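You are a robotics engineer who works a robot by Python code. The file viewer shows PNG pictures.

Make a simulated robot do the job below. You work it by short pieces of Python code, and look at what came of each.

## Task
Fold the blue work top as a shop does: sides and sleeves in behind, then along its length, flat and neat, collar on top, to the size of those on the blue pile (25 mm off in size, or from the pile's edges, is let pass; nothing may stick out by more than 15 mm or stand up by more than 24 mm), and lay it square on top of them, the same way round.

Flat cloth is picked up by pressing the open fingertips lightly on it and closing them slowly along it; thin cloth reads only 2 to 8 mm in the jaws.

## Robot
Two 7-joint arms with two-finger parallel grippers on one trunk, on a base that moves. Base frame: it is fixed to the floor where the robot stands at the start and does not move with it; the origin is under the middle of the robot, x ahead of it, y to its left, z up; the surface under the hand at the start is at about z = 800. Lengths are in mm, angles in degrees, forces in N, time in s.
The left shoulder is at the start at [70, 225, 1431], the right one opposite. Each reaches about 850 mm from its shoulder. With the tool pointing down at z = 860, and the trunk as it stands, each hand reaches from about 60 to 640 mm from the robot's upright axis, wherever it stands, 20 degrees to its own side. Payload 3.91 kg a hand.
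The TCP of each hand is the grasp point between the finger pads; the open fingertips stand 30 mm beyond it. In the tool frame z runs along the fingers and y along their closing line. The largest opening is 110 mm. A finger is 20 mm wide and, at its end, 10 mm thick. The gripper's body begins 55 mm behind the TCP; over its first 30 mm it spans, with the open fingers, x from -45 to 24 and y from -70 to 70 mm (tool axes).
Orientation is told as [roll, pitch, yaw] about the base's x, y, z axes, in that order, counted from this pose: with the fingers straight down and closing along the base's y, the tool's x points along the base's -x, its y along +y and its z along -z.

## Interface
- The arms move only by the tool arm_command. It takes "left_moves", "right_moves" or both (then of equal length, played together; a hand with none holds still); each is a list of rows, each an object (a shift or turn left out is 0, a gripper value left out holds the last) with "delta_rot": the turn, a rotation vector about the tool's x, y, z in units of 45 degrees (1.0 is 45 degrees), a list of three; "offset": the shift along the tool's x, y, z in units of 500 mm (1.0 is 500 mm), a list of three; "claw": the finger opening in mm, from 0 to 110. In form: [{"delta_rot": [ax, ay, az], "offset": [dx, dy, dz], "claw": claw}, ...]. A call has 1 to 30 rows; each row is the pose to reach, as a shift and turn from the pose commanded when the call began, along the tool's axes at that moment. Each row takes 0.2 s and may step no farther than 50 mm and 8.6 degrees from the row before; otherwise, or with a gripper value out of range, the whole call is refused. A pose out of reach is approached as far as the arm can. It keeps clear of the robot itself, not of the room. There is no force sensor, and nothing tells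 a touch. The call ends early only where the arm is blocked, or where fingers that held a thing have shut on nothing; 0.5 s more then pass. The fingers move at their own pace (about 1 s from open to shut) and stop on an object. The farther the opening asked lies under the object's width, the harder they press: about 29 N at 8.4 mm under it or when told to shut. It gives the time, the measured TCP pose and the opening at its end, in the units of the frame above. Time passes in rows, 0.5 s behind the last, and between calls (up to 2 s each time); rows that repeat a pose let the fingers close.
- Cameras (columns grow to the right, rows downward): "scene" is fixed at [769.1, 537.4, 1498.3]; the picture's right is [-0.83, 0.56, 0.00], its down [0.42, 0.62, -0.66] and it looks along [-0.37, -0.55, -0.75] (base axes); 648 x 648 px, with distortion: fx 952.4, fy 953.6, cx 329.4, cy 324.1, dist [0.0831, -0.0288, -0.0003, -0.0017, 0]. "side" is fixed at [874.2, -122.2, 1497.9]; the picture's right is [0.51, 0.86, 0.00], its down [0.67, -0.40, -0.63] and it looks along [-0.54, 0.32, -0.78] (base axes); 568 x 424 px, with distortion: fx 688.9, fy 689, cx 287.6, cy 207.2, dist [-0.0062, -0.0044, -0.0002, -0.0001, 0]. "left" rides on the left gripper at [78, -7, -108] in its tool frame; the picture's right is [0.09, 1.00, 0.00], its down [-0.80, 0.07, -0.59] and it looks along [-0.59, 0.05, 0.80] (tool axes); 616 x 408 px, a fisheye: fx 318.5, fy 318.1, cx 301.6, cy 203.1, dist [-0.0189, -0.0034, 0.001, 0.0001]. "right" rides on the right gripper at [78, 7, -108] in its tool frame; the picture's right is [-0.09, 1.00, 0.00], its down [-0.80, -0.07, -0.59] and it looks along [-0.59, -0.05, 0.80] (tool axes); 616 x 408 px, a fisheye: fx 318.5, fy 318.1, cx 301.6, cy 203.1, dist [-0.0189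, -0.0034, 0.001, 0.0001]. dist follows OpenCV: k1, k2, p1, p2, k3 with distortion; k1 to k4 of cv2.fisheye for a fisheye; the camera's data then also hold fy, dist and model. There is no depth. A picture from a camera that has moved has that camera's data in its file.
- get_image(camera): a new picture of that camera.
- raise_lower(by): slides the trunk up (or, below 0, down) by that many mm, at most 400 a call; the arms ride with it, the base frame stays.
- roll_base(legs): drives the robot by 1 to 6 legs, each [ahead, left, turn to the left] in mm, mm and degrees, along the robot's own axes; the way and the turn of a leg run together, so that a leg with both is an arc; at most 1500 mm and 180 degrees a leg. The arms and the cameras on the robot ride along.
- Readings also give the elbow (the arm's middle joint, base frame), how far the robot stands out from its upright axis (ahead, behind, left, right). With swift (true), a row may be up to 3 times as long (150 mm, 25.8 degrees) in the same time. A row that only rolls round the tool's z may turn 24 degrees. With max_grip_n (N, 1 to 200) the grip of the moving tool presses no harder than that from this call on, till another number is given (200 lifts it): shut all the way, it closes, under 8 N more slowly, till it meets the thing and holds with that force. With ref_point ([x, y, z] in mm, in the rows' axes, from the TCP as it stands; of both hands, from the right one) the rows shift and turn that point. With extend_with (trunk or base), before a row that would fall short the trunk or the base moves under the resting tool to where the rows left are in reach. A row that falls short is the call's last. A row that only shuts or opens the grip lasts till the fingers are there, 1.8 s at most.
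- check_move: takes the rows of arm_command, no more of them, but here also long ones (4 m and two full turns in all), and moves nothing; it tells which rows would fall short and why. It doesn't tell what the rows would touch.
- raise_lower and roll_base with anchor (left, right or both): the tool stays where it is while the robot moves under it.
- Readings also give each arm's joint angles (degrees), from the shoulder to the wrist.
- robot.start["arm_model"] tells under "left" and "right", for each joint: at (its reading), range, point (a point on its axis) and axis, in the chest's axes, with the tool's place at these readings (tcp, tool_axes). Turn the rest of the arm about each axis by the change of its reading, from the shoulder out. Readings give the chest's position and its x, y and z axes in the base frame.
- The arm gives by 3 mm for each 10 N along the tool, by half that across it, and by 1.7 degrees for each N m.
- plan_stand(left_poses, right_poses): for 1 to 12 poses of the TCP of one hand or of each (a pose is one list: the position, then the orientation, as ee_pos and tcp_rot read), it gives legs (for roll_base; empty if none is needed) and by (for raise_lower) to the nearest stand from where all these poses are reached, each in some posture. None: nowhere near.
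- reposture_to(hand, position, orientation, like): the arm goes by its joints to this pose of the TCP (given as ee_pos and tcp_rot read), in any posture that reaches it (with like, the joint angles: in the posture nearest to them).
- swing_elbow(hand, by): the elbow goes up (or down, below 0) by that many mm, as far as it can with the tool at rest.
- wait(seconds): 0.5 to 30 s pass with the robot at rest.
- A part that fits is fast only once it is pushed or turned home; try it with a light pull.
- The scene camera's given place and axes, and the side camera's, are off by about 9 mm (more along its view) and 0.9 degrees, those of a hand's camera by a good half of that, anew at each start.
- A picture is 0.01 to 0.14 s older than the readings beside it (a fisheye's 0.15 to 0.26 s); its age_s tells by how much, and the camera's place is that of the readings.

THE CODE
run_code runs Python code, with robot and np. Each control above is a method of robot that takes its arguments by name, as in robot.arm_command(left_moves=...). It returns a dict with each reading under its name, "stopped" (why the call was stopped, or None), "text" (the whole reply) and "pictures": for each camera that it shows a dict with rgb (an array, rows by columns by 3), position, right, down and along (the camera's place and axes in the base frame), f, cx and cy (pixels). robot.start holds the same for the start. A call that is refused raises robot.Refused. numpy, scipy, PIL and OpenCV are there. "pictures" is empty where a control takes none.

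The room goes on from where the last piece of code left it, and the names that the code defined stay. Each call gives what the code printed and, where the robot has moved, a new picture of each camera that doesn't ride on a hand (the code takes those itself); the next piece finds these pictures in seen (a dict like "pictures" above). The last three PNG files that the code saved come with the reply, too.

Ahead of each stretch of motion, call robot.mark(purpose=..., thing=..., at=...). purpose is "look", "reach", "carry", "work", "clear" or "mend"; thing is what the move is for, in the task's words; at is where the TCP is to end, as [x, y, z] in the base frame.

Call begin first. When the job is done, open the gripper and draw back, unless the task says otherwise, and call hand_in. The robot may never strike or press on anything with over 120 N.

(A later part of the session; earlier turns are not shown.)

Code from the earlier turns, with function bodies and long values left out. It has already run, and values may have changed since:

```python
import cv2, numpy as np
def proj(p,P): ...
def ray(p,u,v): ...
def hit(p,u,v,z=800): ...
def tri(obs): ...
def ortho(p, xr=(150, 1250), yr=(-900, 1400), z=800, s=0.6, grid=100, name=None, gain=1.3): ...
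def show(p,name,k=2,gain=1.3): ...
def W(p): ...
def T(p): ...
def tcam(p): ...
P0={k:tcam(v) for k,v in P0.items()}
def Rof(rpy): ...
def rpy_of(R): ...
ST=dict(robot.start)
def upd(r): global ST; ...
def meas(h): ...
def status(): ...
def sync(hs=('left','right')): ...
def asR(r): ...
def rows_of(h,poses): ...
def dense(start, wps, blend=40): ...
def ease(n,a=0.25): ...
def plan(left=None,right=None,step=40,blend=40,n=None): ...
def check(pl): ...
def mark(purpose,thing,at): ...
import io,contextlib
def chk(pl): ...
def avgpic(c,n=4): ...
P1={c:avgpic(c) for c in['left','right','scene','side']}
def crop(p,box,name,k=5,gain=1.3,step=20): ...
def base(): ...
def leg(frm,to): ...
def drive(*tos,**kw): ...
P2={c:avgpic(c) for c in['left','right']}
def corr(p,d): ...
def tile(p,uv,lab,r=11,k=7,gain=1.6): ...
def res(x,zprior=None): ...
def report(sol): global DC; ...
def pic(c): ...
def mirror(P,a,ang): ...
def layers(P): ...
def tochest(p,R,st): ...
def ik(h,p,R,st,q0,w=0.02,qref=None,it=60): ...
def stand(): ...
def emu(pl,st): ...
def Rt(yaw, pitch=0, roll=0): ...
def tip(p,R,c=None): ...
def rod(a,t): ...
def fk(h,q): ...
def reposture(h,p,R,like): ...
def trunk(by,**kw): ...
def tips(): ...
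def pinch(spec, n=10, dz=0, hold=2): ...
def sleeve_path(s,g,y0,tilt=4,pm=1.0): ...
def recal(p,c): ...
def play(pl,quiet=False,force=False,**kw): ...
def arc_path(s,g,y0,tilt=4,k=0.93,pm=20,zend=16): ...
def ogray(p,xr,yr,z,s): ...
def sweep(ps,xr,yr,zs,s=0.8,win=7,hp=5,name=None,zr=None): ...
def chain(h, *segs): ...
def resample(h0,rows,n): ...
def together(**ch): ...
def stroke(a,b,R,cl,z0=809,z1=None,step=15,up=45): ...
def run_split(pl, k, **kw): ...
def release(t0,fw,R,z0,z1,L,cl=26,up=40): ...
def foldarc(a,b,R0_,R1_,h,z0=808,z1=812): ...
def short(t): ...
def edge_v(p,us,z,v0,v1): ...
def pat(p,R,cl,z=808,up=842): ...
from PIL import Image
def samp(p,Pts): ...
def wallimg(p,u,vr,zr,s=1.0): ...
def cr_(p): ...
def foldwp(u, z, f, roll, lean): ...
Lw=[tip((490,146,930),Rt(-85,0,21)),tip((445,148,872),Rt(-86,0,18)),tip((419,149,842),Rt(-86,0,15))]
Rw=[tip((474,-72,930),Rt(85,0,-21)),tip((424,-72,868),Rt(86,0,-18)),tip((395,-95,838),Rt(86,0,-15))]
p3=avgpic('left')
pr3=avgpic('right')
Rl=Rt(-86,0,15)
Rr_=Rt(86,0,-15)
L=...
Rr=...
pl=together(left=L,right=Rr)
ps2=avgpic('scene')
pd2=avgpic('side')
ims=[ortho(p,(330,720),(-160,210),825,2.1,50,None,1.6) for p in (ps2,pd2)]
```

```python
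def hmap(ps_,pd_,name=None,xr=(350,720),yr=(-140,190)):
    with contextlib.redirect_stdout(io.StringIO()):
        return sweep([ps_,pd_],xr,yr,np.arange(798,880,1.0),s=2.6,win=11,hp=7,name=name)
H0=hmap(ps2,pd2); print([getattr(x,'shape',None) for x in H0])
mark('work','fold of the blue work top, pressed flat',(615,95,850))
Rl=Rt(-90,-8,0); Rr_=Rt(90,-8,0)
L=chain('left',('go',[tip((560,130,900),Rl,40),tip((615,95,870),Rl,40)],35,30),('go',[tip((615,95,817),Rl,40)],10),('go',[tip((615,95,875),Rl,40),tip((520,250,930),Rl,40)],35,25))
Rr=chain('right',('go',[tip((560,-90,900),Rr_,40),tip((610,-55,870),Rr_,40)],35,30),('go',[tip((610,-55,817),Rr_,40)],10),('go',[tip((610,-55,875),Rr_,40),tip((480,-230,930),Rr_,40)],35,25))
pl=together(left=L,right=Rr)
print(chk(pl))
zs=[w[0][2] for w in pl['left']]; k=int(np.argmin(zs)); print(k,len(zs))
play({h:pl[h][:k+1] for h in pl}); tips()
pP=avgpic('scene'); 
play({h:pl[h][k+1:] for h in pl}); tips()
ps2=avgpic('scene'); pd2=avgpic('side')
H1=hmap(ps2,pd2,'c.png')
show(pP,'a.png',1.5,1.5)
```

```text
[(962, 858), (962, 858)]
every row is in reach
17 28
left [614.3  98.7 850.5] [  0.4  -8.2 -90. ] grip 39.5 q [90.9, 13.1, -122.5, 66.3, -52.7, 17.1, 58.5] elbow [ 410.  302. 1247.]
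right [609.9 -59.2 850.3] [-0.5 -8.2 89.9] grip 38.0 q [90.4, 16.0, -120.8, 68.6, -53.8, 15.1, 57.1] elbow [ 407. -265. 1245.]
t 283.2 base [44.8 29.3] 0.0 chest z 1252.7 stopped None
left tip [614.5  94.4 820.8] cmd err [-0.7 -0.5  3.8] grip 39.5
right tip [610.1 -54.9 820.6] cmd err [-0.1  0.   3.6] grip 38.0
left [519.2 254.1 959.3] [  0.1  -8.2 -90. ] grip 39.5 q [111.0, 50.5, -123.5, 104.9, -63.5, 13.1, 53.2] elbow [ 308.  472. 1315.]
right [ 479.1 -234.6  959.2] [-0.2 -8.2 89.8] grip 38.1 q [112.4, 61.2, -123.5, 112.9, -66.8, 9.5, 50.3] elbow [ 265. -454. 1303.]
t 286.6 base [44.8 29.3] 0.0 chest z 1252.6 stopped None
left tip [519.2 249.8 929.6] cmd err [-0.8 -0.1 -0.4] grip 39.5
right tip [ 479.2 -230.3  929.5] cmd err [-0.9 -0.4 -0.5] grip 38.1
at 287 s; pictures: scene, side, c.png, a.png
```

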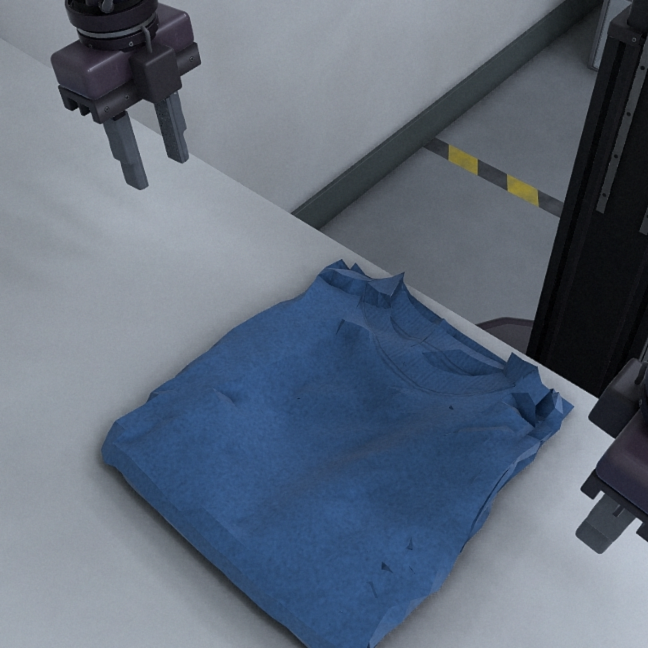

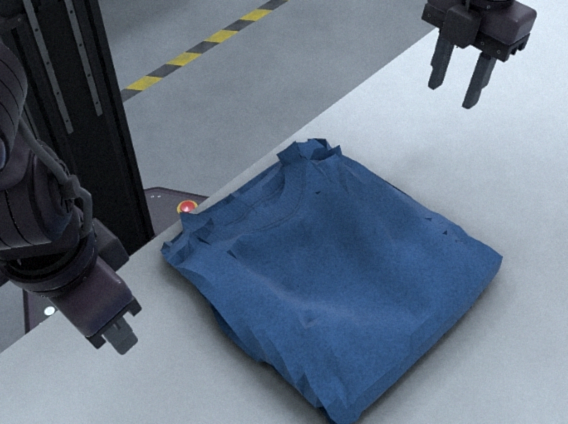

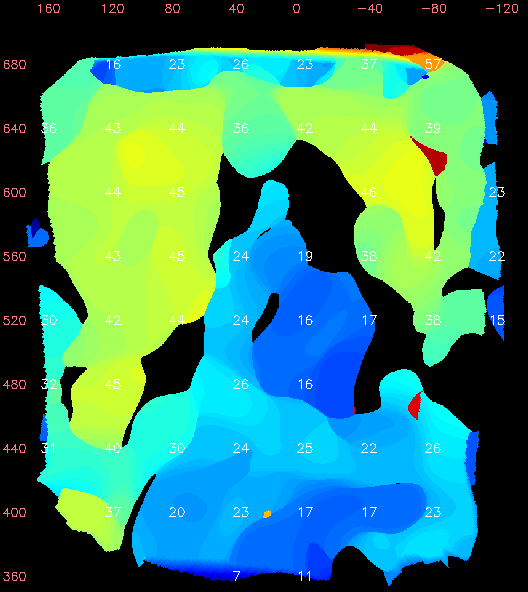

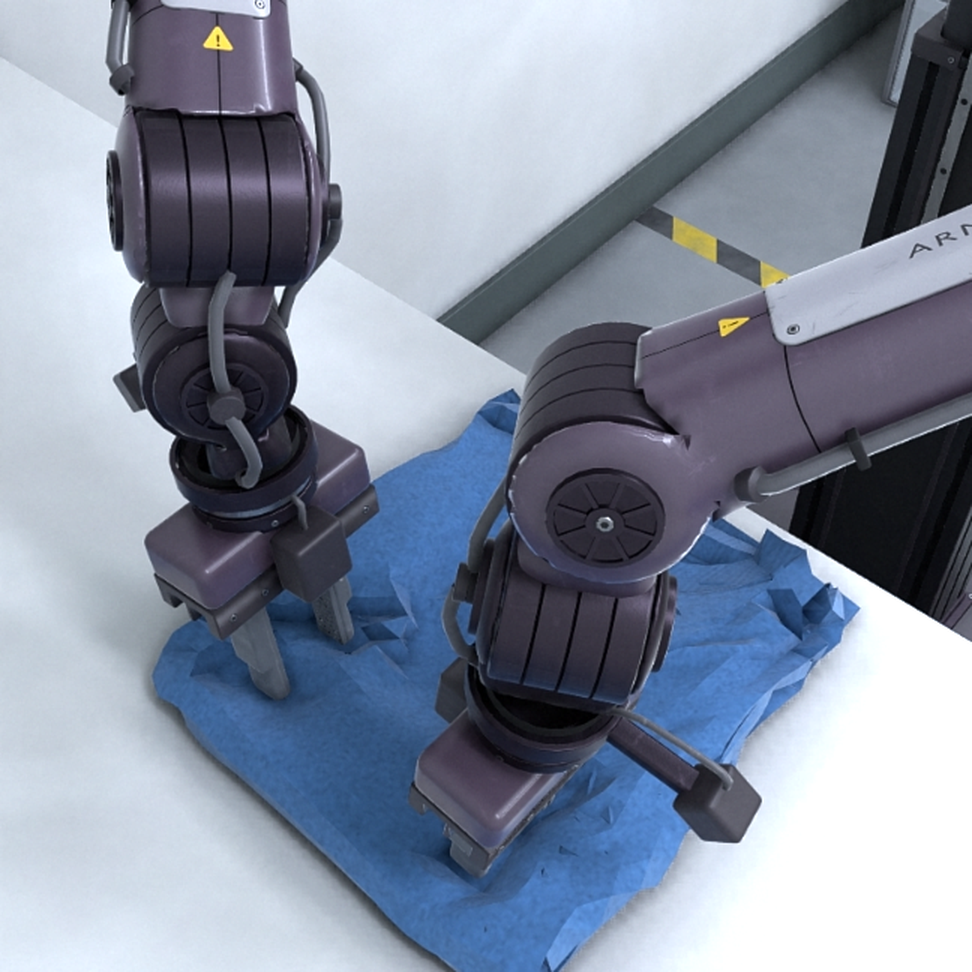

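```python
r=robot.start
print([k for k in r.keys()])
print(r['text'][:1800])
print({k:v for k,v in ST.items() if k not in ('pictures','text')} if isinstance(ST,dict) else ST)
```

```text
['stopped', 'text', 't', 'left_ee_pos', 'left_tcp_rot', 'left_grip_width', 'left_joint angles', 'left_elbow', 'right_ee_pos', 'right_tcp_rot', 'right_grip_width', 'right_joint angles', 'right_elbow', 'trunk travel left (down, up)', 'robot x, y, heading', 'stands out', 'chest position', 'chest axes', 'pictures', 'arm_model']
t: 0.0
left_ee_pos: [487.4, 352.6, 1052.9]
left_tcp_rot: [-0.1, 0.1, 0.0]
left_grip_width: 110.0
left_joint angles: [86.1, 58.6, -105.6, 88.3, -70.9, -1.6, 119.8]
left_elbow: [242.0, 471.0, 1414.0]
right_ee_pos: [367.4, -76.7, 1011.9]
right_tcp_rot: [-0.1, 0.1, 0.1]
right_grip_width: 110.0
right_joint angles: [-7.5, 4.1, -26.7, 113.3, 0.8, -104.6, 26.1]
right_elbow: [48.0, -238.0, 1131.0]
trunk travel left (down, up): [-926.0, 14.0]
robot x, y, heading: [-5.8, -1.6, 0.2]
stands out: [540.0, 260.0, 540.0, 300.0]
chest position: [4.6, 2.1, 1430.6]
chest axes: [[1.0, 0.0, -0.0032], [0.0, 1.0, -0.0014], [0.0032, 0.0014, 1.0]]
{'stopped': None, 't': 286.6, 'left_ee_pos': [435.7, 379.8, 959.3], 'left_tcp_rot': [0.1, -8.2, -75.0], 'left_grip_width': 39.5, 'left_joint angles': [111.0, 50.5, -123.5, 104.9, -63.5, 13.1, 53.2], 'left_elbow': [175.0, 536.0, 1315.0], 'right_ee_pos': [523.5, -102.6, 959.2], 'right_tcp_rot': [-0.2, -8.2, 104.8], 'right_grip_width': 38.1, 'right_joint angles': [112.4, 61.2, -123.5, 112.9, -66.8, 9.5, 50.3], 'right_elbow': [374.0, -370.0, 1303.0], 'trunk travel left (down, up)': [-748.0, 192.0], 'robot x, y, heading': [35.7, 39.9, 15.0], 'stands out': [530.0, 260.0, 520.0, 560.0], 'chest position': [40.9, 37.5, 1252.6], 'chest axes': [[0.9658, 0.2592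, -0.0042], [-0.2592, 0.9658, 0.0002], [0.0041, 0.001, 1.0]], 'arm_model': {'left': {'at': [86.05, 58.61, -105.62, 88.31, -70.9, -1.57, 119.76], 'range': [[-66.0, 170.0], [-23.0, 147.0], [-147.0, 147.0], [2.0, 144.0], [-84.0, 84.0], [-115.0, 115.0], [-172.0, 172.0]], 'point': [[65.4, 152.9, 0.6], [65.4, 222.9, 0.7], [112.1, 299.8, -2.2], [237.3, 469.0, -15.6], [480.3, 350.8, -108.5], [479.6, 349.2, -183.4], [479.9, 349.3, -238.4]], 'axis': [[0.0, -1.0, -0.0014], [0.0656, -0.0014, 0.9978], [-0.5197, -0.8537, 0.0329], [-0.2925, 0.1416, -0.9457], [-0.4958, -0.8681, 0.0234], [-0.8684, 0.4959, -0.0032], [-0.0048, -0.002, 1.0]], 'slides': [False, False, False, False, False, False, False], 'tcp': [480.5, 349.5, -373.4], 'tool_axes': [[-1.0, -0.0006, -0.0048], [-0.0006, 1.0, 0.0019], [0.0048, 0.002, -1.0]]}, 'right': {'at': [-7.53, 4.1, -26.66, 113.26, 0.85, -104.6, 26.07], 'range': [[-66.0, 170.0], [-23.0, 147.0], [-147.0, 147.0], [2.0, 144.0], [-84.0, 84.0], [-115.0, 115.0], [-172.0, 172.0]], 'point': [[65.4, -157.1, 0.2], [65.4, -227.1, 0.1], [53.9, -233.4, -89.0], [44.8, -239.2, -299.6], [294.8, -111.8, -245.7], [359.8, -79.9, -226.4], [360.1, -79.8, -281.4]], 'axis': [[0.0, -1.0, -0.0014], [-0.9918, -0.0002, 0.1278], [-0.1275, -0.0701, -0.9894], [0.4531, -0.8914, 0.0048], [0.2313, 0.1124, -0.9664], [0.4403, -0.8978, 0.001], [0.0052, 0.0014, -1.0]], 'slides': [False, False, False, False, False, False, False], 'tcp': [360.8, -79.6, -416.4], 'tool_axes': [[-1.0, -0.0009, -0.0052], [-0.0009, 1.0, 0.0014], [0.0052, 0.0014, -1.0]]}}, "left joints allow a turn about the tool's z of": [230.0, -120.0], "right joints allow a turn about the tool's z of": [120.0, -220.0], 'left hand out of reach, approached as far as the arm can': 'row 8 (row 8: joint 5, 7 at its end (1 is at the shoulder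); short by 40.0 mm and 5.0 degrees)', 'cut short': 'leg 1'}
at 287 s; pictures: none, as the robot has not moved
```

```python
ims=[]
for nme in ['P0','P1','P2']:
    ims.append(np.hstack([np.clip(globals()[nme][c]['rgb'].astype(float)*1.4,0,255).astype(np.uint8) for c in ('left','right')]))
Image.fromarray(np.vstack(ims)).save('a.png')
show(P2['left'],'b.png',2,1.4)
show(P1['left'],'c.png',2,1.4)
```

```text
at 287 s; pictures: a.png, b.png, c.png
```

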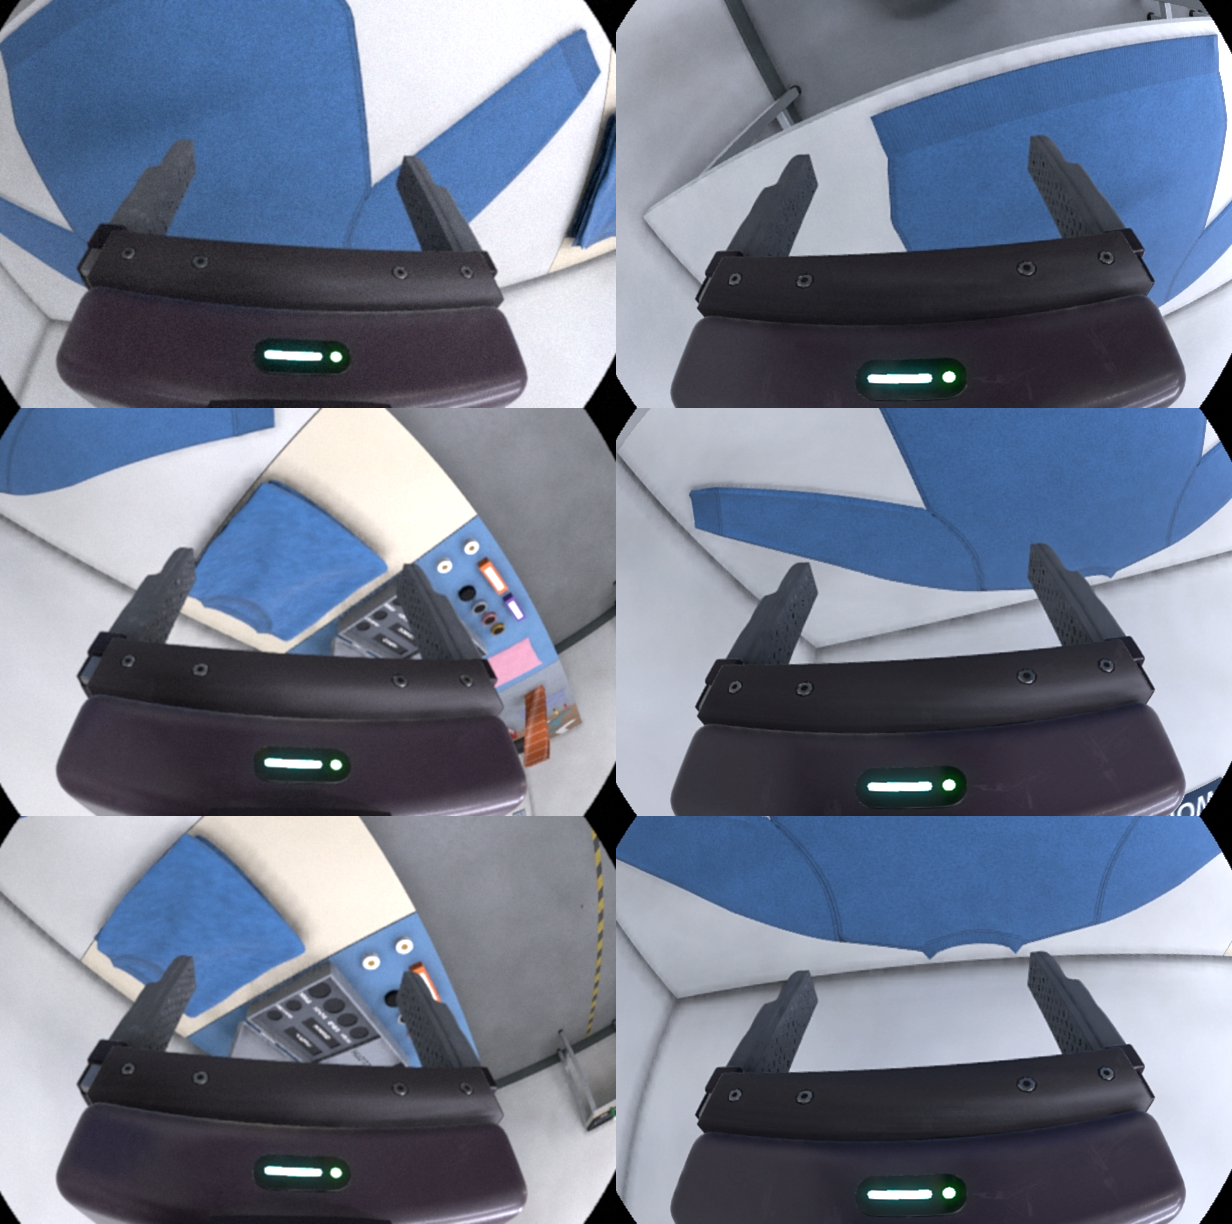

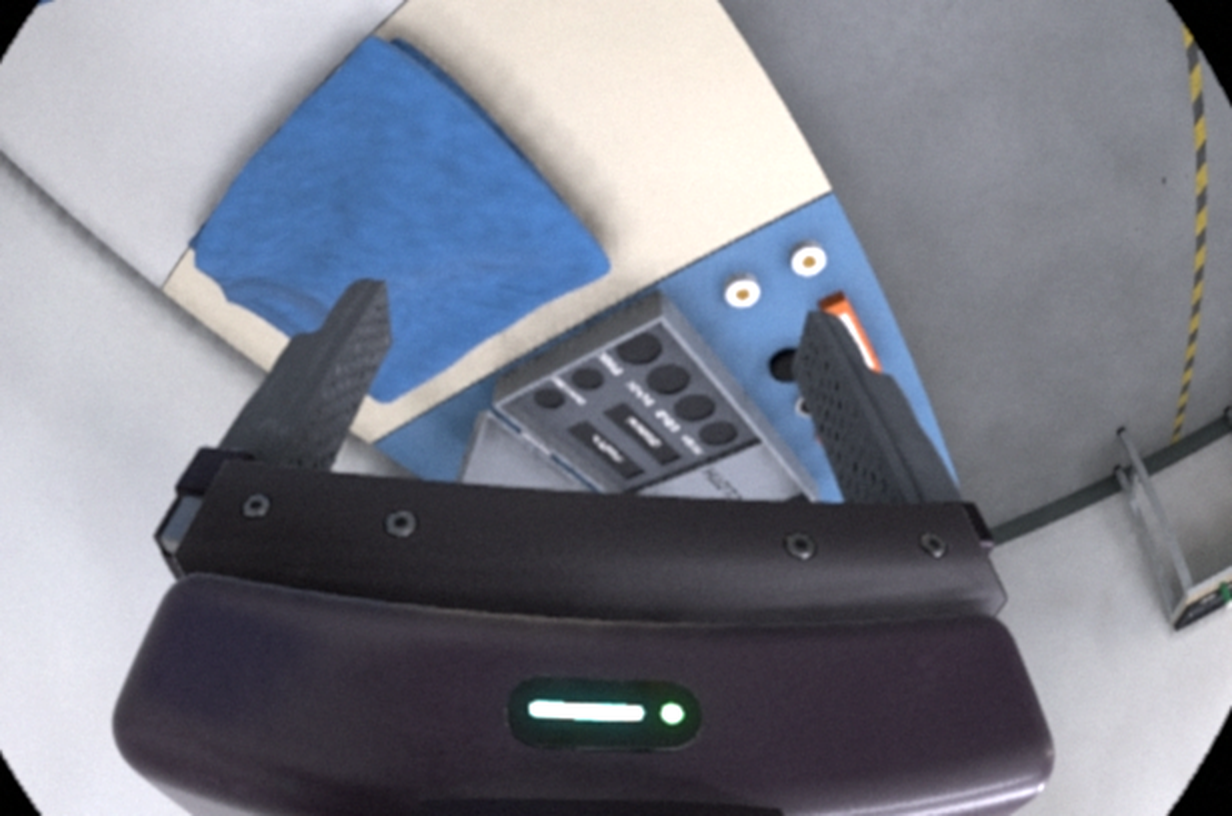

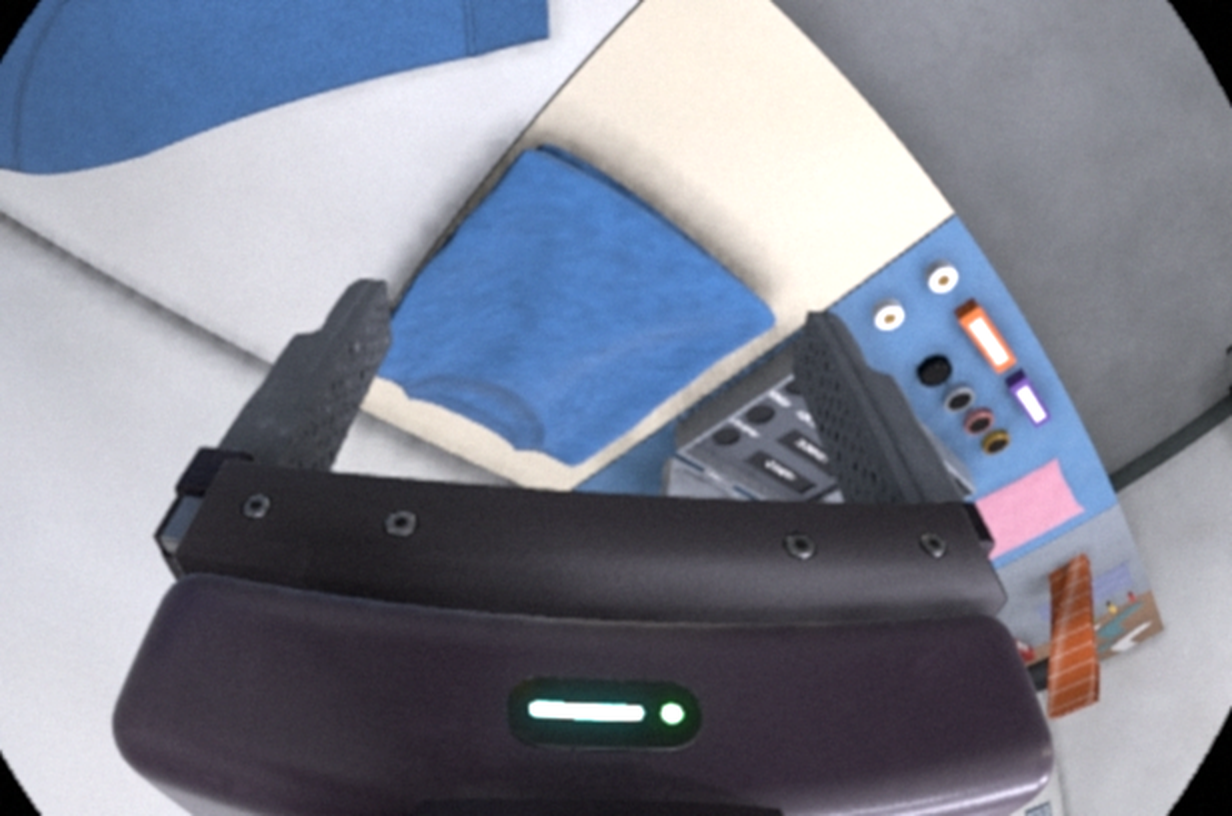

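```python
A_=P1['left']; B_=P2['left']
crop(A_,(320,140,520,270),'a.png',6,1.4,step=10); crop(B_,(220,130,440,260),'b.png',5.5,1.4,step=10)
for a,b in [((339,226),(247,199)),((363,218),(274,199)),((381,207),(294,189)),((390,234),(303,226)),((444,159),(371,146)),((471,139),(404,130)),((387,160),(304,133)),((287,231),(191,201))]:
    P,e=tri([(A_,*a),(B_,*b)]); print(a,np.round(P),[np.round(x,1) for x in e])
ims=[ortho(p,(420,1100),(690,1400),z,1.0,50,None,1.3) for p,z in ((A_,830),(B_,830))]
Image.fromarray(np.hstack(ims)).save('c.png')
print(A_['position'],B_['position'])
```

```text
(339, 226) [ 824. 1058.  850.] [array([ 0.6, -0.9]), array([-0.8,  0.9])]
(363, 218) [ 805. 1120.  811.] [array([-0.2,  0.4]), array([ 0.4, -0.4])]
(381, 207) [ 747. 1114.  819.] [array([-0.2,  0.3]), array([ 0.3, -0.3])]
(390, 234) [ 830. 1263.  780.] [array([-0.6,  1.3]), array([ 0.9, -1.3])]
(444, 159) [ 571. 1117.  801.] [array([ 0.1, -0.1]), array([-0.1,  0.1])]
(471, 139) [ 500. 1126.  791.] [array([-0.2,  0.1]), array([ 0.3, -0.1])]
(387, 160) [ 643. 1002.  836.] [array([-0.,  0.]), array([ 0.1, -0.1])]
(287, 231) [ 941. 1003.  831.] [array([-0.5,  1. ]), array([ 0.7, -1. ])]
[ 455.27610567  650.1181105  1270.9       ] [ 457.82371749  749.65021424 1270.4       ]
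at 287 s; pictures: a.png, b.png, c.png
```

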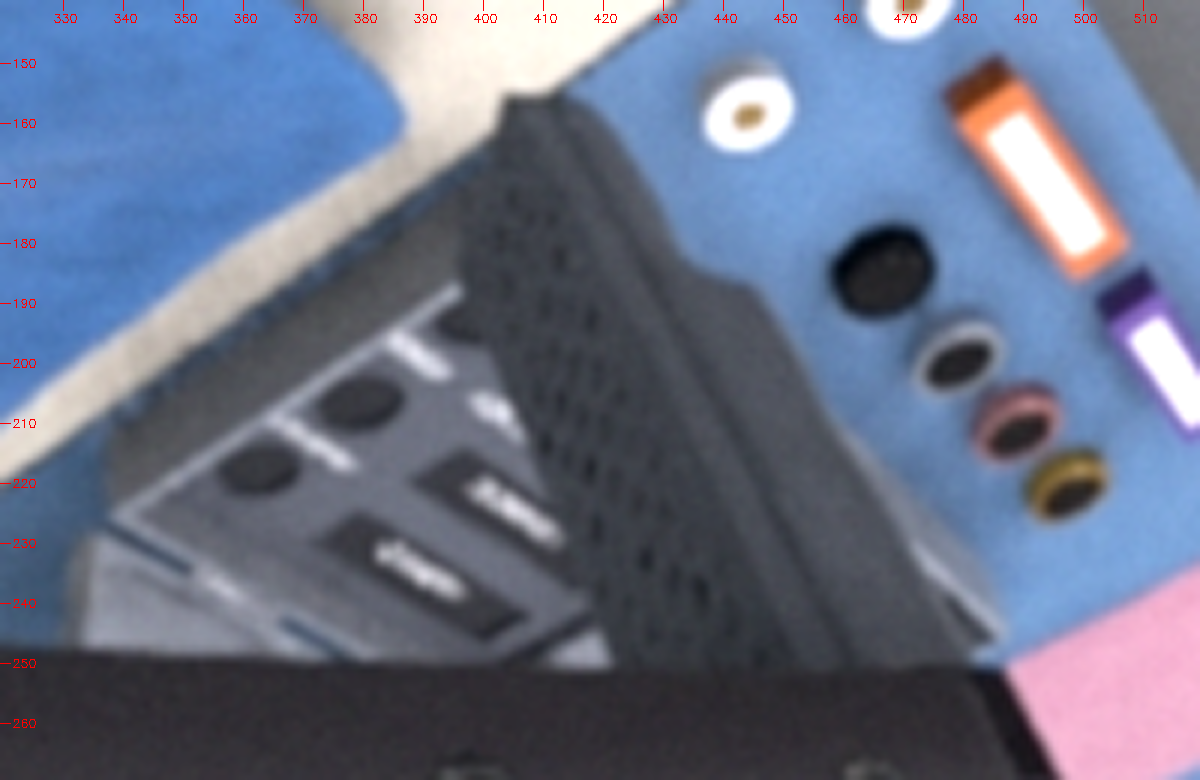

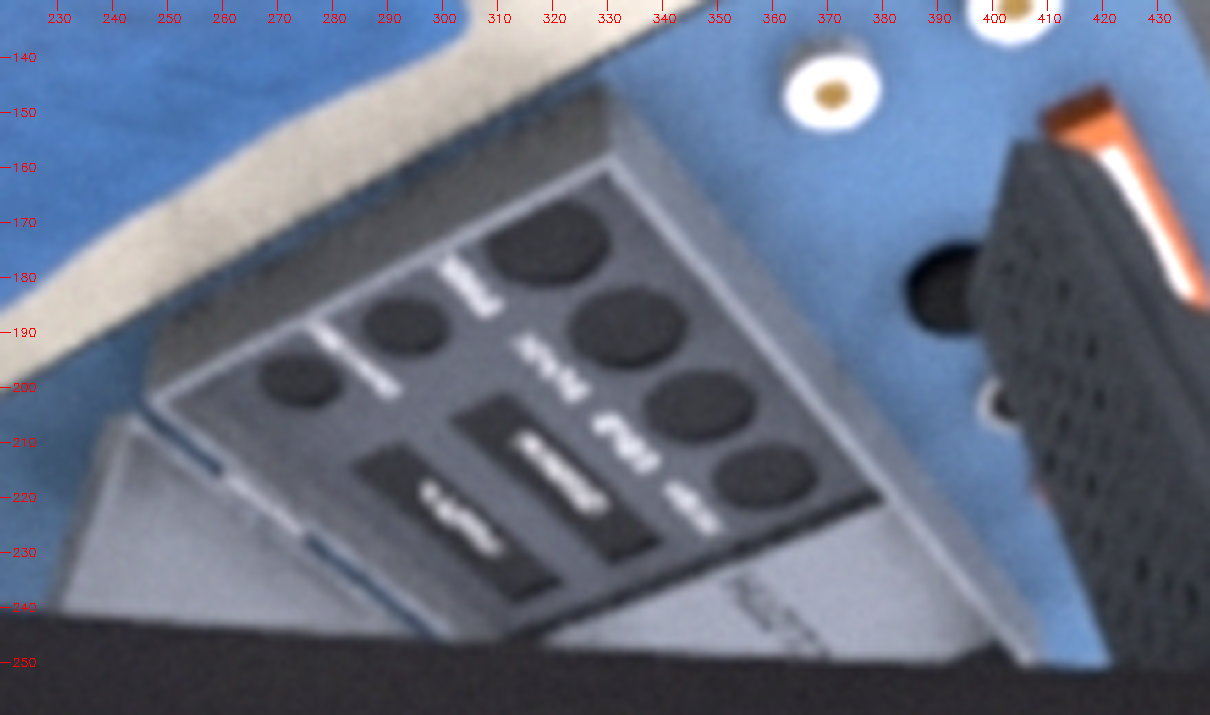

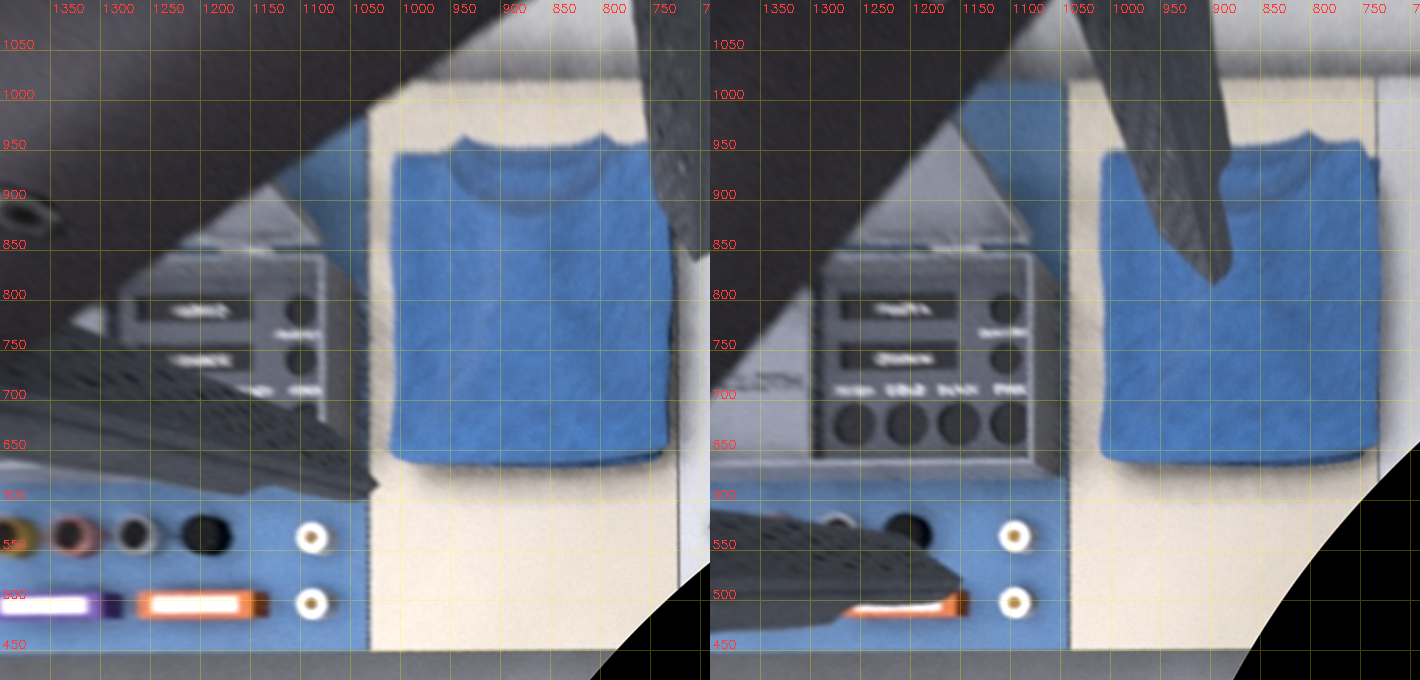

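```python
GLp=np.array([645.,-80]); GRp=np.array([400.,-61]); PC=np.array([523.,23])
def r2(t):
    t=np.radians(t); return np.array([[np.cos(t),-np.sin(t)],[np.sin(t),np.cos(t)]])
def hold(th,cen,z,pitch,roll):
    c=np.array(cen,float)
    l=c+r2(th)@(GLp-PC); r=c+r2(th)@(GRp-PC)
    return tip((l[0],l[1],z),Rt(-180+th,-pitch,-roll)), tip((r[0],r[1],z),Rt(th,pitch,roll))
def cen(th):
    C=np.array([660.,40-70*np.sin(np.radians(min(th,180)))])
    return C+r2(th)@(PC-np.array([660.,40]))
def corners(th,c):
    return [np.round(np.array(c)+r2(th)@(np.array(p)-PC)).tolist() for p in [(358,-110),(358,168),(688,168),(688,-122)]]
for th in range(0,181,20): print(th,np.round(cen(th)),corners(th,cen(th)))
qL0=np.array([85,20,-112,110,-70,-10,0.]); qR0=np.array([85,20,-112,125,-70,-10,150.])
def trace(st,ths,qL,qR,pf):
    for th in ths:
        a,b=hold(th,cen(th),840,pf(th),10)
        qL,e1,PL=ik('left',a[0],a[1],st,qL); qR,e2,PR=ik('right',b[0],b[1],st,qR)
        segL=[PL[3]+(PL[4]-PL[3])*t for t in np.linspace(0,1,8)]+[PL[4]+(a[0]-PL[4])*t for t in np.linspace(0,1,8)]
        segR=[PR[3]+(PR[4]-PR[3])*t for t in np.linspace(0,1,8)]+[PR[4]+(b[0]-PR[4])*t for t in np.linspace(0,1,8)]
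        d=min(np.linalg.norm(x-y) for x in segL for y in segR)
        print(th,np.round(qL),round(float(e1),1),np.round(qR),round(float(e2),1),'gap',round(d))
    return qL,qR
pf=lambda th: 8+ (th/180)*24
for st in [(200,-90,-5,1252),(215,-90,0,1200)]:
    print(st); trace(st,range(0,181,20),qL0,qR0,pf)
```

```text
0 [523.  23.] [[358.0, -110.0], [358.0, 168.0], [688.0, 168.0], [688.0, -122.0]]
20 [537. -47.] [[428.0, -228.0], [332.0, 33.0], [643.0, 146.0], [742.0, -127.0]]
40 [ 566. -106.] [[525.0, -314.0], [346.0, -101.0], [599.0, 111.0], [786.0, -111.0]]
60 [ 606. -148.] [[639.0, -357.0], [398.0, -218.0], [563.0, 68.0], [814.0, -77.0]]
80 [ 653. -167.] [[755.0, -352.0], [482.0, -304.0], [539.0, 21.0], [824.0, -29.0]]
100 [ 701. -161.] [[860.0, -300.0], [586.0, -349.0], [529.0, -24.0], [815.0, 27.0]]
120 [ 743. -131.] [[941.0, -207.0], [700.0, -346.0], [535.0, -60.0], [786.0, 85.0]]
140 [776. -80.] [[988.0, -84.0], [809.0, -297.0], [556.0, -85.0], [743.0, 137.0]]
160 [795. -15.] [[995.0, 54.0], [900.0, -208.0], [590.0, -95.0], [689.0, 178.0]]
180 [797.  57.] [[962.0, 190.0], [962.0, -88.0], [632.0, -88.0], [632.0, 202.0]]
(200, -90, -5, 1252)
0 [  88.    7. -113.   79.  -79.    8.  -14.] 0.0 [ 55.  13. -90. 119. -83. -28. 171.] 57.3 gap 191
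20 [  85.    0. -111.   57.  -81.   17.   -9.] 0.0 [ 66.  32. -92. 120. -83. -11. 152.] 0.1 gap 204
40 [  83.   -5. -111.   37.  -82.   25.   -4.] 0.0 [  78.   35. -101.  106.  -83.    1.  118.] 0.1 gap 209
60 [  80.   -4. -109.   26.  -82.   29.    4.] 0.0 [  88.   24. -113.   84.  -83.    9.   85.] 0.1 gap 206
80 [ 77.  10. -93.  38. -79.  17.  21.] 0.0 [  89.    4. -124.   53.  -83.   17.   54.] 0.1 gap 205
100 [ 71.  27. -81.  57. -74.   8.  40.] 0.0 [  89.  -22. -146.   29.  -62.   60.   46.] 188.1 gap 163
120 [ 62.  44. -73.  77. -66.   2.  59.] 0.0 [  85.  -22. -146.    6.   -2.   83.   80.] 317.3 gap 239
140 [ 51.  59. -67.  94. -55.  -5.  76.] 0.0 [  86.  -22. -146.    3.   -2.   74.   69.] 298.6 gap 246
160 [ 40.  73. -64. 110. -40. -15.  93.] 0.0 [  85.  -22. -146.    3.   -3.   62.   61.] 304.8 gap 246
180 [ 30.  83. -66. 122. -25. -29. 107.] 0.0 [  83.  -22. -146.    3.   -4.   49.   52.] 349.9 gap 243
(215, -90, 0, 1200)
0 [  94.    2. -109.   81.  -83.   13.  -13.] 0.1 [ 65.  13. -90. 131. -83. -21. 171.] 118.6 gap 187
20 [  93.   -5. -112.   61.  -83.   23.   -7.] 0.1 [ 74.  38. -92. 133. -83.  -5. 165.] 0.1 gap 204
40 [  90.  -10. -115.   43.  -83.   32.   -1.] 0.1 [  88.   44. -103.  120.  -83.    7.  126.] 0.1 gap 206
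60 [  88.   -7. -112.   34.  -83.   34.   10.] 0.0 [  98.   34. -116.   99.  -83.   14.   93.] 0.1 gap 203
80 [ 85.   6. -99.  44. -80.  24.  27.] 0.0 [ 100.   17. -125.   74.  -83.   19.   63.] 0.1 gap 202
100 [ 79.  24. -88.  62. -75.  14.  47.] 0.0 [  94.   -5. -137.   41.  -83.   26.   34.] 0.0 gap 193
120 [ 72.  40. -80.  81. -68.   6.  66.] 0.0 [  98.  -22. -146.   30.  -51.   66.   41.] 224.5 gap 183
140 [ 64.  56. -75.  98. -59.  -3.  83.] 0.0 [  91.  -22. -146.    9.   -3.   78.   68.] 299.1 gap 240
160 [ 56.  71. -73. 114. -49. -14. 100.] 0.0 [  96.  -19. -146.   18.   -1.   62.   61.] 274.1 gap 244
180 [ 50.  81. -74. 127. -39. -28. 115.] 0.0 [  94.  -20. -146.   18.   -2.   49.   52.] 287.5 gap 242
at 287 s; pictures: none, as the robot has not moved
```

```python
# p3, pr3: pictures at the end of the length fold, base at (44.8,29.3,0)
P,e=tri([(p3,43,23),(pr3,539,161)]); print('e-stop',P,e)
P,e=tri([(p3,61,165),(pr3,555,16)]); print('lamp',P,e)
ims=[ortho(p,(-300,420),(-330,390),P[2],1.0,50,None,2.0) for p in (p3,pr3)]
Image.fromarray(np.hstack(ims)).save('a.png')
crop(P0['right'],(490,0,616,60),'b.png',9,1.8,step=10)
print(P0['right']['position'])
for px in [(537,18),(578,12)]: print(hit(P0['right'],*px,0))
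```

```text
e-stop [-30.67531776 211.15683506 264.17625226] [array([-0.8,  0.1]), array([-0.7, -0.3])]
lamp [ -29.21909932 -157.85170355  268.69637443] [array([-0.3,  0.1]), array([-0.4, -0.1])]
[ 260.91275615 -142.48422255 1120.5       ]
[491.53255692 776.21779023   0.        ]
[ 475.91944496 1056.36454242    0.        ]
at 287 s; pictures: a.png, b.png
```

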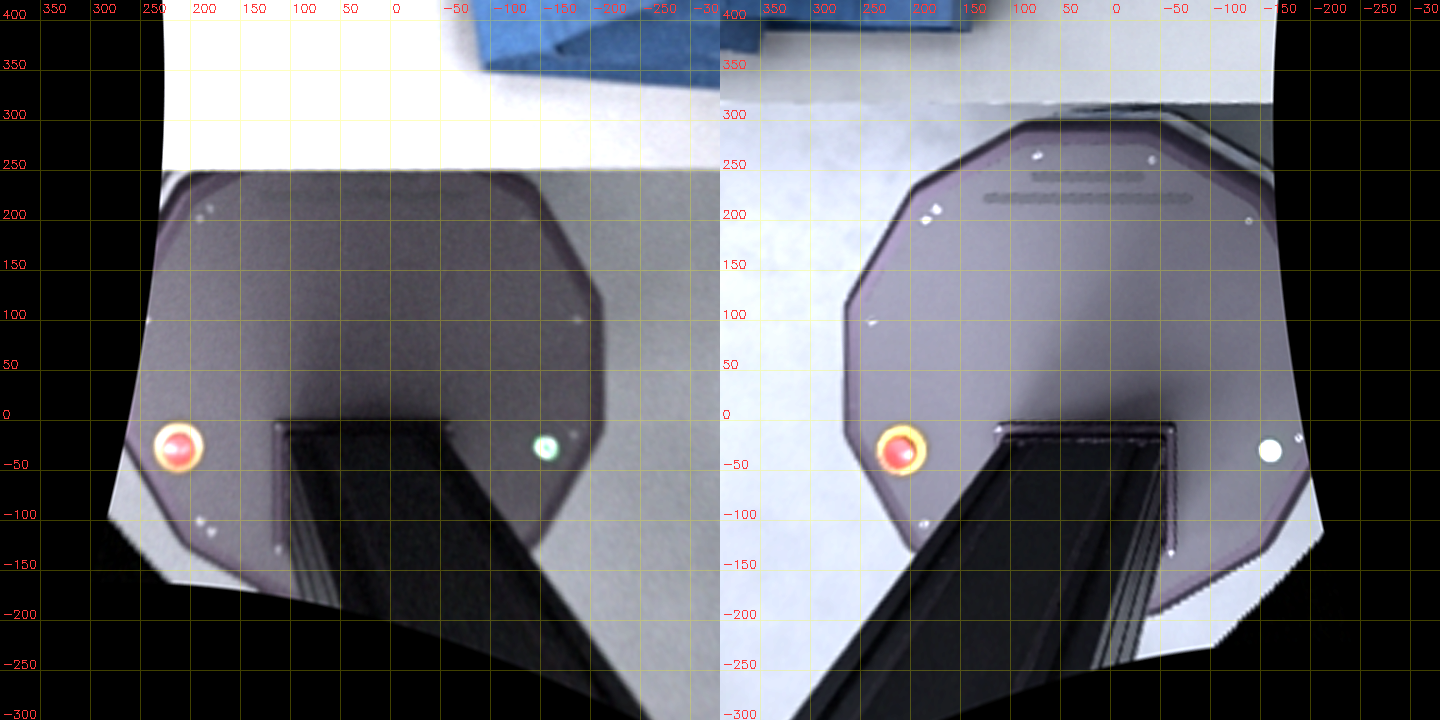

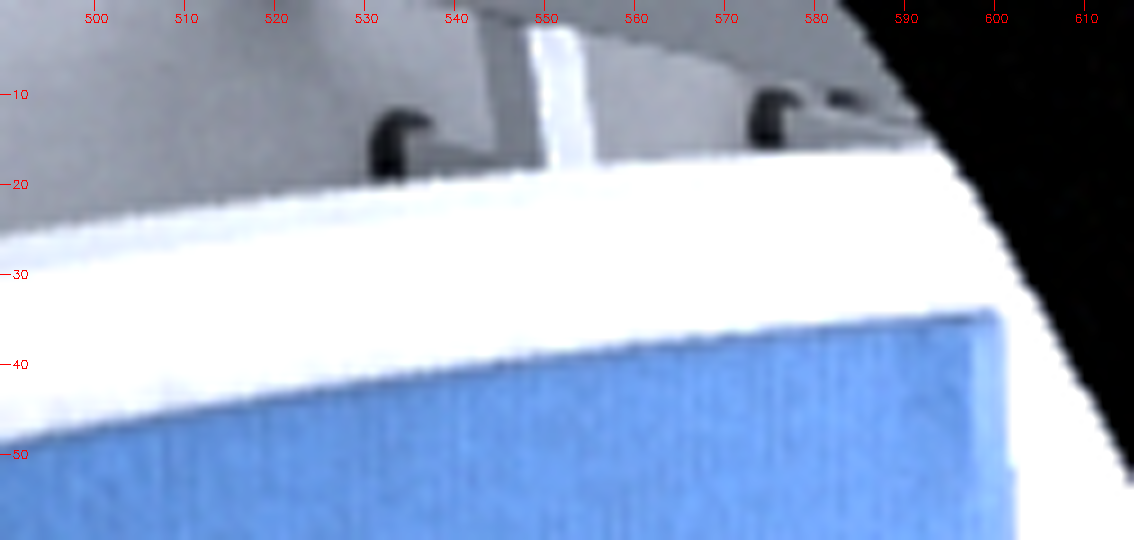

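```python
LIM=np.array(robot.start['arm_model']['left']['range'])
def marg(q): return float(min((q-LIM[:,0]).min(),(LIM[:,1]-q).min()))
res_=[]
for pitch in (20,26,32):
  for chest in (1120,1200,1260):
    best=None
    for h_ in (12,20,28,36):
        for d in (20,60,100,140):
            a,b=hold(180,(796,0),850,pitch,5)
            vh=(a[0][1]+b[0][1])/2
            st=(72,vh+d,h_,chest)
            qL,e1,_=ik('left',a[0],a[1],st,np.array([80,20,-100,60,-65,0,110.]),it=40)
            qR,e2,_=ik('right',b[0],b[1],st,np.array([80,20,-100,60,-65,0,-10.]),it=40)
            sc=min(qL[3],qR[3]) if max(e1,e2)<1 else -max(e1,e2)
            if best is None or sc>best[0]: best=(round(sc,1),h_,d,np.round(qL),np.round(qR))
    print(pitch,chest,best)
```

```text
20 1120 (np.float64(-96.8), 20, 60, array([ 91., -22., -91.,  35., -72.,  -8., 133.]), array([  94.,    6., -146.,   14.,  -46.,   50.,  -30.]))
20 1200 (np.float64(-100.5), 28, 20, array([ 78., -22., -88.,  37., -66., -20., 121.]), array([  85.,   13., -145.,   12.,  -51.,   35.,  -38.]))
20 1260 (np.float64(-112.4), 28, 20, array([ 71., -22., -91.,  33., -60., -22., 116.]), array([  78.,   11., -146.,    9.,  -33.,   43.,  -17.]))
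26 1120 (np.float64(12.8), 20, 20, array([ 90., -17., -91.,  55., -68., -16., 137.]), array([  92.,    3., -145.,   13.,  -55.,   32.,  -39.]))
26 1200 (np.float64(-39.0), 20, 60, array([ 78., -22., -92.,  42., -61., -23., 129.]), array([  83.,    7., -136.,    9.,  -51.,   24.,  -44.]))
26 1260 (np.float64(-86.7), 20, 60, array([ 69., -22., -91.,  35., -53., -28., 118.]), array([  77.,    6., -146.,    9.,  -30.,   37.,  -17.]))
32 1120 (np.float64(40.2), 20, 60, array([ 89., -20., -92.,  56., -65., -23., 140.]), array([  96.,   24., -115.,   40.,  -58.,   -4.,  -48.]))
32 1200 (np.float64(33.9), 20, 60, array([ 79., -21., -97.,  51., -55., -27., 134.]), array([  87.,   21., -117.,   34.,  -50.,   -3.,  -48.]))
32 1260 (np.float64(-7.8), 20, 60, array([ 71., -22., -99.,  45., -47., -29., 126.]), array([  78.,   14., -120.,   19.,  -44.,    2.,  -49.]))
at 287 s; pictures: none, as the robot has not moved
```

```python
TH_=[0,20,40,60,90,120,150,170]
CU=[523,541,566,598,655,708,738,746]; CV=[23,-48,-112,-162,-208,-220,-203,-180]
from scipy.interpolate import PchipInterpolator as PI
cu=PI(TH_,CU); cv=PI(TH_,CV)
def cen(th): return np.array([float(cu(th)),float(cv(th))])
pf=lambda th: float(np.interp(th,[0,90,170],[0,8,22]))
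rf=lambda th: float(np.interp(th,[0,60,120,170],[8,0,0,5]))
def trace(st,ths,qL,qR):
    for th in ths:
        a,b=hold(th,cen(th),836,pf(th),rf(th))
        qL,e1,PL=ik('left',a[0],a[1],st,qL); qR,e2,PR=ik('right',b[0],b[1],st,qR)
        segL=[PL[3]+(PL[4]-PL[3])*t for t in np.linspace(0,1,8)]+[PL[4]+(a[0]-PL[4])*t for t in np.linspace(0,1,8)]
        segR=[PR[3]+(PR[4]-PR[3])*t for t in np.linspace(0,1,8)]+[PR[4]+(b[0]-PR[4])*t for t in np.linspace(0,1,8)]
        d=min(np.linalg.norm(x-y) for x in segL for y in segR)
        print(th,np.round(qL).astype(int),round(float(e1),1),np.round(qR).astype(int),round(float(e2),1),'gap',round(d))
    return qL,qR
for st in [(170,-40,0,1252),(175,-20,-5,1252),(190,-30,0,1252)]:
    print(st); trace(st,[0,20,40,60,80,100,120,140,155,170],np.array([85,10,-112,80,-70,0,-14.]),np.array([80,25,-112,125,-70,-15,165.]))
```

```text
(170, -40, 0, 1252)
0 [  87   -8 -112   65  -76    4  -16] 0.0 [ 56  26 -91 128 -83 -36 171] 59.5 gap 179
20 [  83  -18 -113   38  -77   12  -12] 0.0 [ 60  48 -87 128 -82 -23 147] 0.0 gap 194
40 [  86  -22 -135   29  -64   38   13] 21.0 [ 66  56 -87 116 -83 -16 109] 0.1 gap 211
60 [  83  -21 -128   24  -65   33   25] 0.0 [ 72  53 -90  99 -83 -14  76] 0.1 gap 212
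80 [  82  -16 -115   27  -68   22   38] 0.0 [ 77  42 -93  76 -81 -12  44] 0.0 gap 234
100 [  79   -1 -100   45  -68    4   57] 0.0 [ 80  27 -98  52 -78  -9  16] 0.0 gap 244
120 [ 75  10 -92  64 -66  -9  81] 0.0 [  80    8 -105   25  -72   -2  -10] 0.0 gap 240
140 [ 70  19 -88  81 -65 -20 104] 0.0 [  80   -9 -146   14  -56   33   -5] 19.4 gap 180
155 [ 67  22 -87  91 -65 -31 123] 0.0 [  79  -13 -146   13  -54   29  -15] 13.4 gap 159
170 [ 63  22 -86  98 -68 -42 143] 0.0 [  82  -11 -129   24  -56    8  -32] 0.0 gap 156
(175, -20, -5, 1252)
0 [  87   -4 -111   69  -77    3  -12] 0.0 [ 58  26 -93 128 -83 -34 171] 43.2 gap 189
20 [  84  -11 -110   46  -77   10   -6] 0.0 [ 62  46 -89 126 -82 -22 142] 0.0 gap 206
40 [  81  -17 -110   27  -77   15    1] 0.0 [ 68  52 -89 113 -83 -15 105] 0.1 gap 221
60 [  79  -12 -103   28  -75    9   17] 0.0 [ 74  48 -91  95 -83 -14  72] 0.0 gap 239
80 [ 78  -6 -95  34 -74   2  35] 0.0 [ 78  37 -95  71 -81 -11  40] 0.0 gap 245
100 [ 74   6 -87  51 -73  -7  57] 0.0 [  81   19 -101   44  -76   -6   11] 0.0 gap 243
120 [ 69  16 -82  68 -71 -18  81] 0.0 [  80   -5 -133   12  -66   24   -5] 0.0 gap 211
140 [ 63  23 -78  84 -69 -28 105] 0.0 [  81  -14 -146   15  -45   45    7] 113.4 gap 166
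155 [ 59  25 -77  93 -70 -37 124] 0.0 [  80  -18 -146   14  -44   40   -4] 105.7 gap 144
170 [ 56  24 -77 100 -74 -48 145] 0.0 [  81  -19 -146   20  -50   22  -24] 0.1 gap 132
(190, -30, 0, 1252)
0 [  86   -9 -111   68  -77    3  -13] 0.0 [ 56  27 -93 131 -83 -38 171] 68.9 gap 185
20 [  83  -16 -111   45  -78   10   -8] 0.0 [ 60  51 -89 132 -81 -25 147] 0.0 gap 201
40 [  80  -22 -112   25  -77   16    0] 4.5 [ 65  60 -87 120 -82 -17 109] 0.0 gap 220
60 [  79  -18 -104   25  -75   11   16] 0.0 [ 70  57 -89 103 -83 -15  76] 0.1 gap 236
80 [ 78 -11 -96  32 -74   3  33] 0.0 [ 75  47 -91  82 -82 -14  45] 0.0 gap 246
100 [ 74   1 -88  49 -73  -8  56] 0.0 [ 79  32 -95  60 -79 -12  18] 0.0 gap 244
120 [ 69  11 -82  67 -71 -18  79] 0.0 [  80   18 -101   41  -73   -9   -6] 0.0 gap 242
140 [ 63  18 -79  83 -70 -28 103] 0.0 [  80    3 -107   26  -68   -5  -24] 0.0 gap 231
155 [ 59  21 -78  93 -70 -38 122] 0.0 [  81    0 -110   28  -65   -5  -32] 0.0 gap 209
170 [ 55  20 -78  99 -74 -49 143] 0.0 [  82    0 -112   39  -61   -9  -36] 0.0 gap 188
at 287 s; pictures: none, as the robot has not moved
```

```python
def mkcen(st,dip,endrel):
    the=170+st[2]
    E=np.array(st[:2])+r2(st[2])@np.array(endrel,float)
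    def cen(th):
        s=th/the
        u=523+(E[0]-523)*np.interp(s,[0,.12,.24,.35,.53,.7,.88,1],[0,.09,.21,.36,.6,.83,.96,1])
        v=23+(E[1]-23)*np.interp(s,[0,.12,.24,.35,.53,.7,.88,1],[0,.27,.52,.72,.9,.98,1,1])-dip*np.sin(np.pi*s)
        return np.array([u,v])
    return cen,the
def evalA(st,dip,endrel,verbose=False,yR=0):
    cen,the=mkcen(st,dip,endrel)
    qL=np.array([85,10,-112,80,-70,0,-14.]); qR=np.array([70,25,-100,125,-75,-20,150.]); worst=99
    for s in [0,.15,.3,.45,.6,.75,.88,1]:
        th=s*the
        a,b=hold(th,cen(th),836,float(np.interp(s,[0,.5,1],[0,8,24])),float(np.interp(s,[0,.35,.7,1],[8,0,0,4])))
        qL,e1,PL=ik('left',a[0],a[1],st,qL,it=35); qR,e2,PR=ik('right',b[0],b[1],st,qR,it=35)
        m_=min(qL[3]-20,qR[3]-20,171-abs(qR[6]),qL[1]+23,qR[1]+23,144-qR[3]) if max(e1,e2)<1 else -max(e1,e2)
        worst=min(worst,m_)
        if verbose: print(round(th),np.round(cen(th)),np.round(qL).astype(int),round(float(e1),1),np.round(qR).astype(int),round(float(e2),1),'minu',min(c[0] for c in corners(th,cen(th))))
    return worst
out=[]
for u_ in (150,185):
    for v_ in (10,50,90):
        for h_ in (0,-10,-20):
            for er in ((560,-100),(560,-150)):
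                st=(u_,v_,h_,1252); out.append((round(evalA(st,20,er),1),st,er))
out.sort(key=lambda x:-x[0]); print(*out[:8],sep='\n')
evalA(out[0][1],20,out[0][2],True)
```

```text
(np.float64(3.8), (185, 50, -20, 1252), (560, -150))
(np.float64(-2.4), (185, 50, -10, 1252), (560, -150))
(np.float64(-3.8), (185, 10, -20, 1252), (560, -150))
(np.float64(-4.5), (150, 90, -20, 1252), (560, -150))
(np.float64(-5.1), (150, 10, -20, 1252), (560, -150))
(np.float64(-6.4), (150, 10, -10, 1252), (560, -150))
(np.float64(-8.2), (185, 10, -20, 1252), (560, -100))
(np.float64(-8.2), (185, 50, -20, 1252), (560, -100))
0 [523.  23.] [  86    6 -110   75  -78    2   -1] 0.0 [  69   27 -101  127  -76  -26  167] 0.0 minu 358.0
22 [539. -88.] [  83   -4 -107   47  -77    9    5] 0.0 [  77   46 -101  117  -76  -12  117] 0.0 minu 332.0
45 [ 563. -185.] [  80  -12 -106   27  -75   13   17] 0.0 [  83   45 -104   95  -76   -6   75] 0.0 minu 344.0
68 [ 591. -247.] [ 78  -6 -96  34 -73   4  38] 0.0 [  86   33 -109   69  -74   -1   40] 0.0 minu 393.0
90 [ 618. -281.] [ 74   8 -87  56 -71  -9  64] 0.0 [  86   15 -117   43  -70    6   12] 0.0 minu 473.0
112 [ 642. -292.] [ 67  19 -82  78 -68 -22  92] 0.0 [  83   -1 -126   24  -64   13   -9] 0.0 minu 444.0
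132 [ 654. -290.] [ 61  23 -80  92 -68 -36 117] 0.0 [  84   -4 -129   28  -59   10  -18] 0.0 minu 436.0
150 [ 660. -282.] [ 56  20 -80  99 -73 -51 143] 0.0 [  88   -2 -129   45  -53    1  -23] 0.0 minu 445.0
at 287 s; pictures: none, as the robot has not moved
```

```python
p3=avgpic('left'); pr3=avgpic('right')
show(p3,'a.png',2,1.5); show(pr3,'b.png',2,1.5)
ims=[ortho(p,(330,480),(60,200),828,3.6,20,None,1.7) for p in (ps2,pd2,p3)]
ims2=[ortho(p,(330,480),(-140,0),820,3.6,20,None,1.7) for p in (ps2,pd2,pr3)]
Image.fromarray(np.vstack([np.hstack(ims),np.hstack(ims2)])).save('c.png')
```

```text
at 287 s; pictures: a.png, b.png, c.png
```

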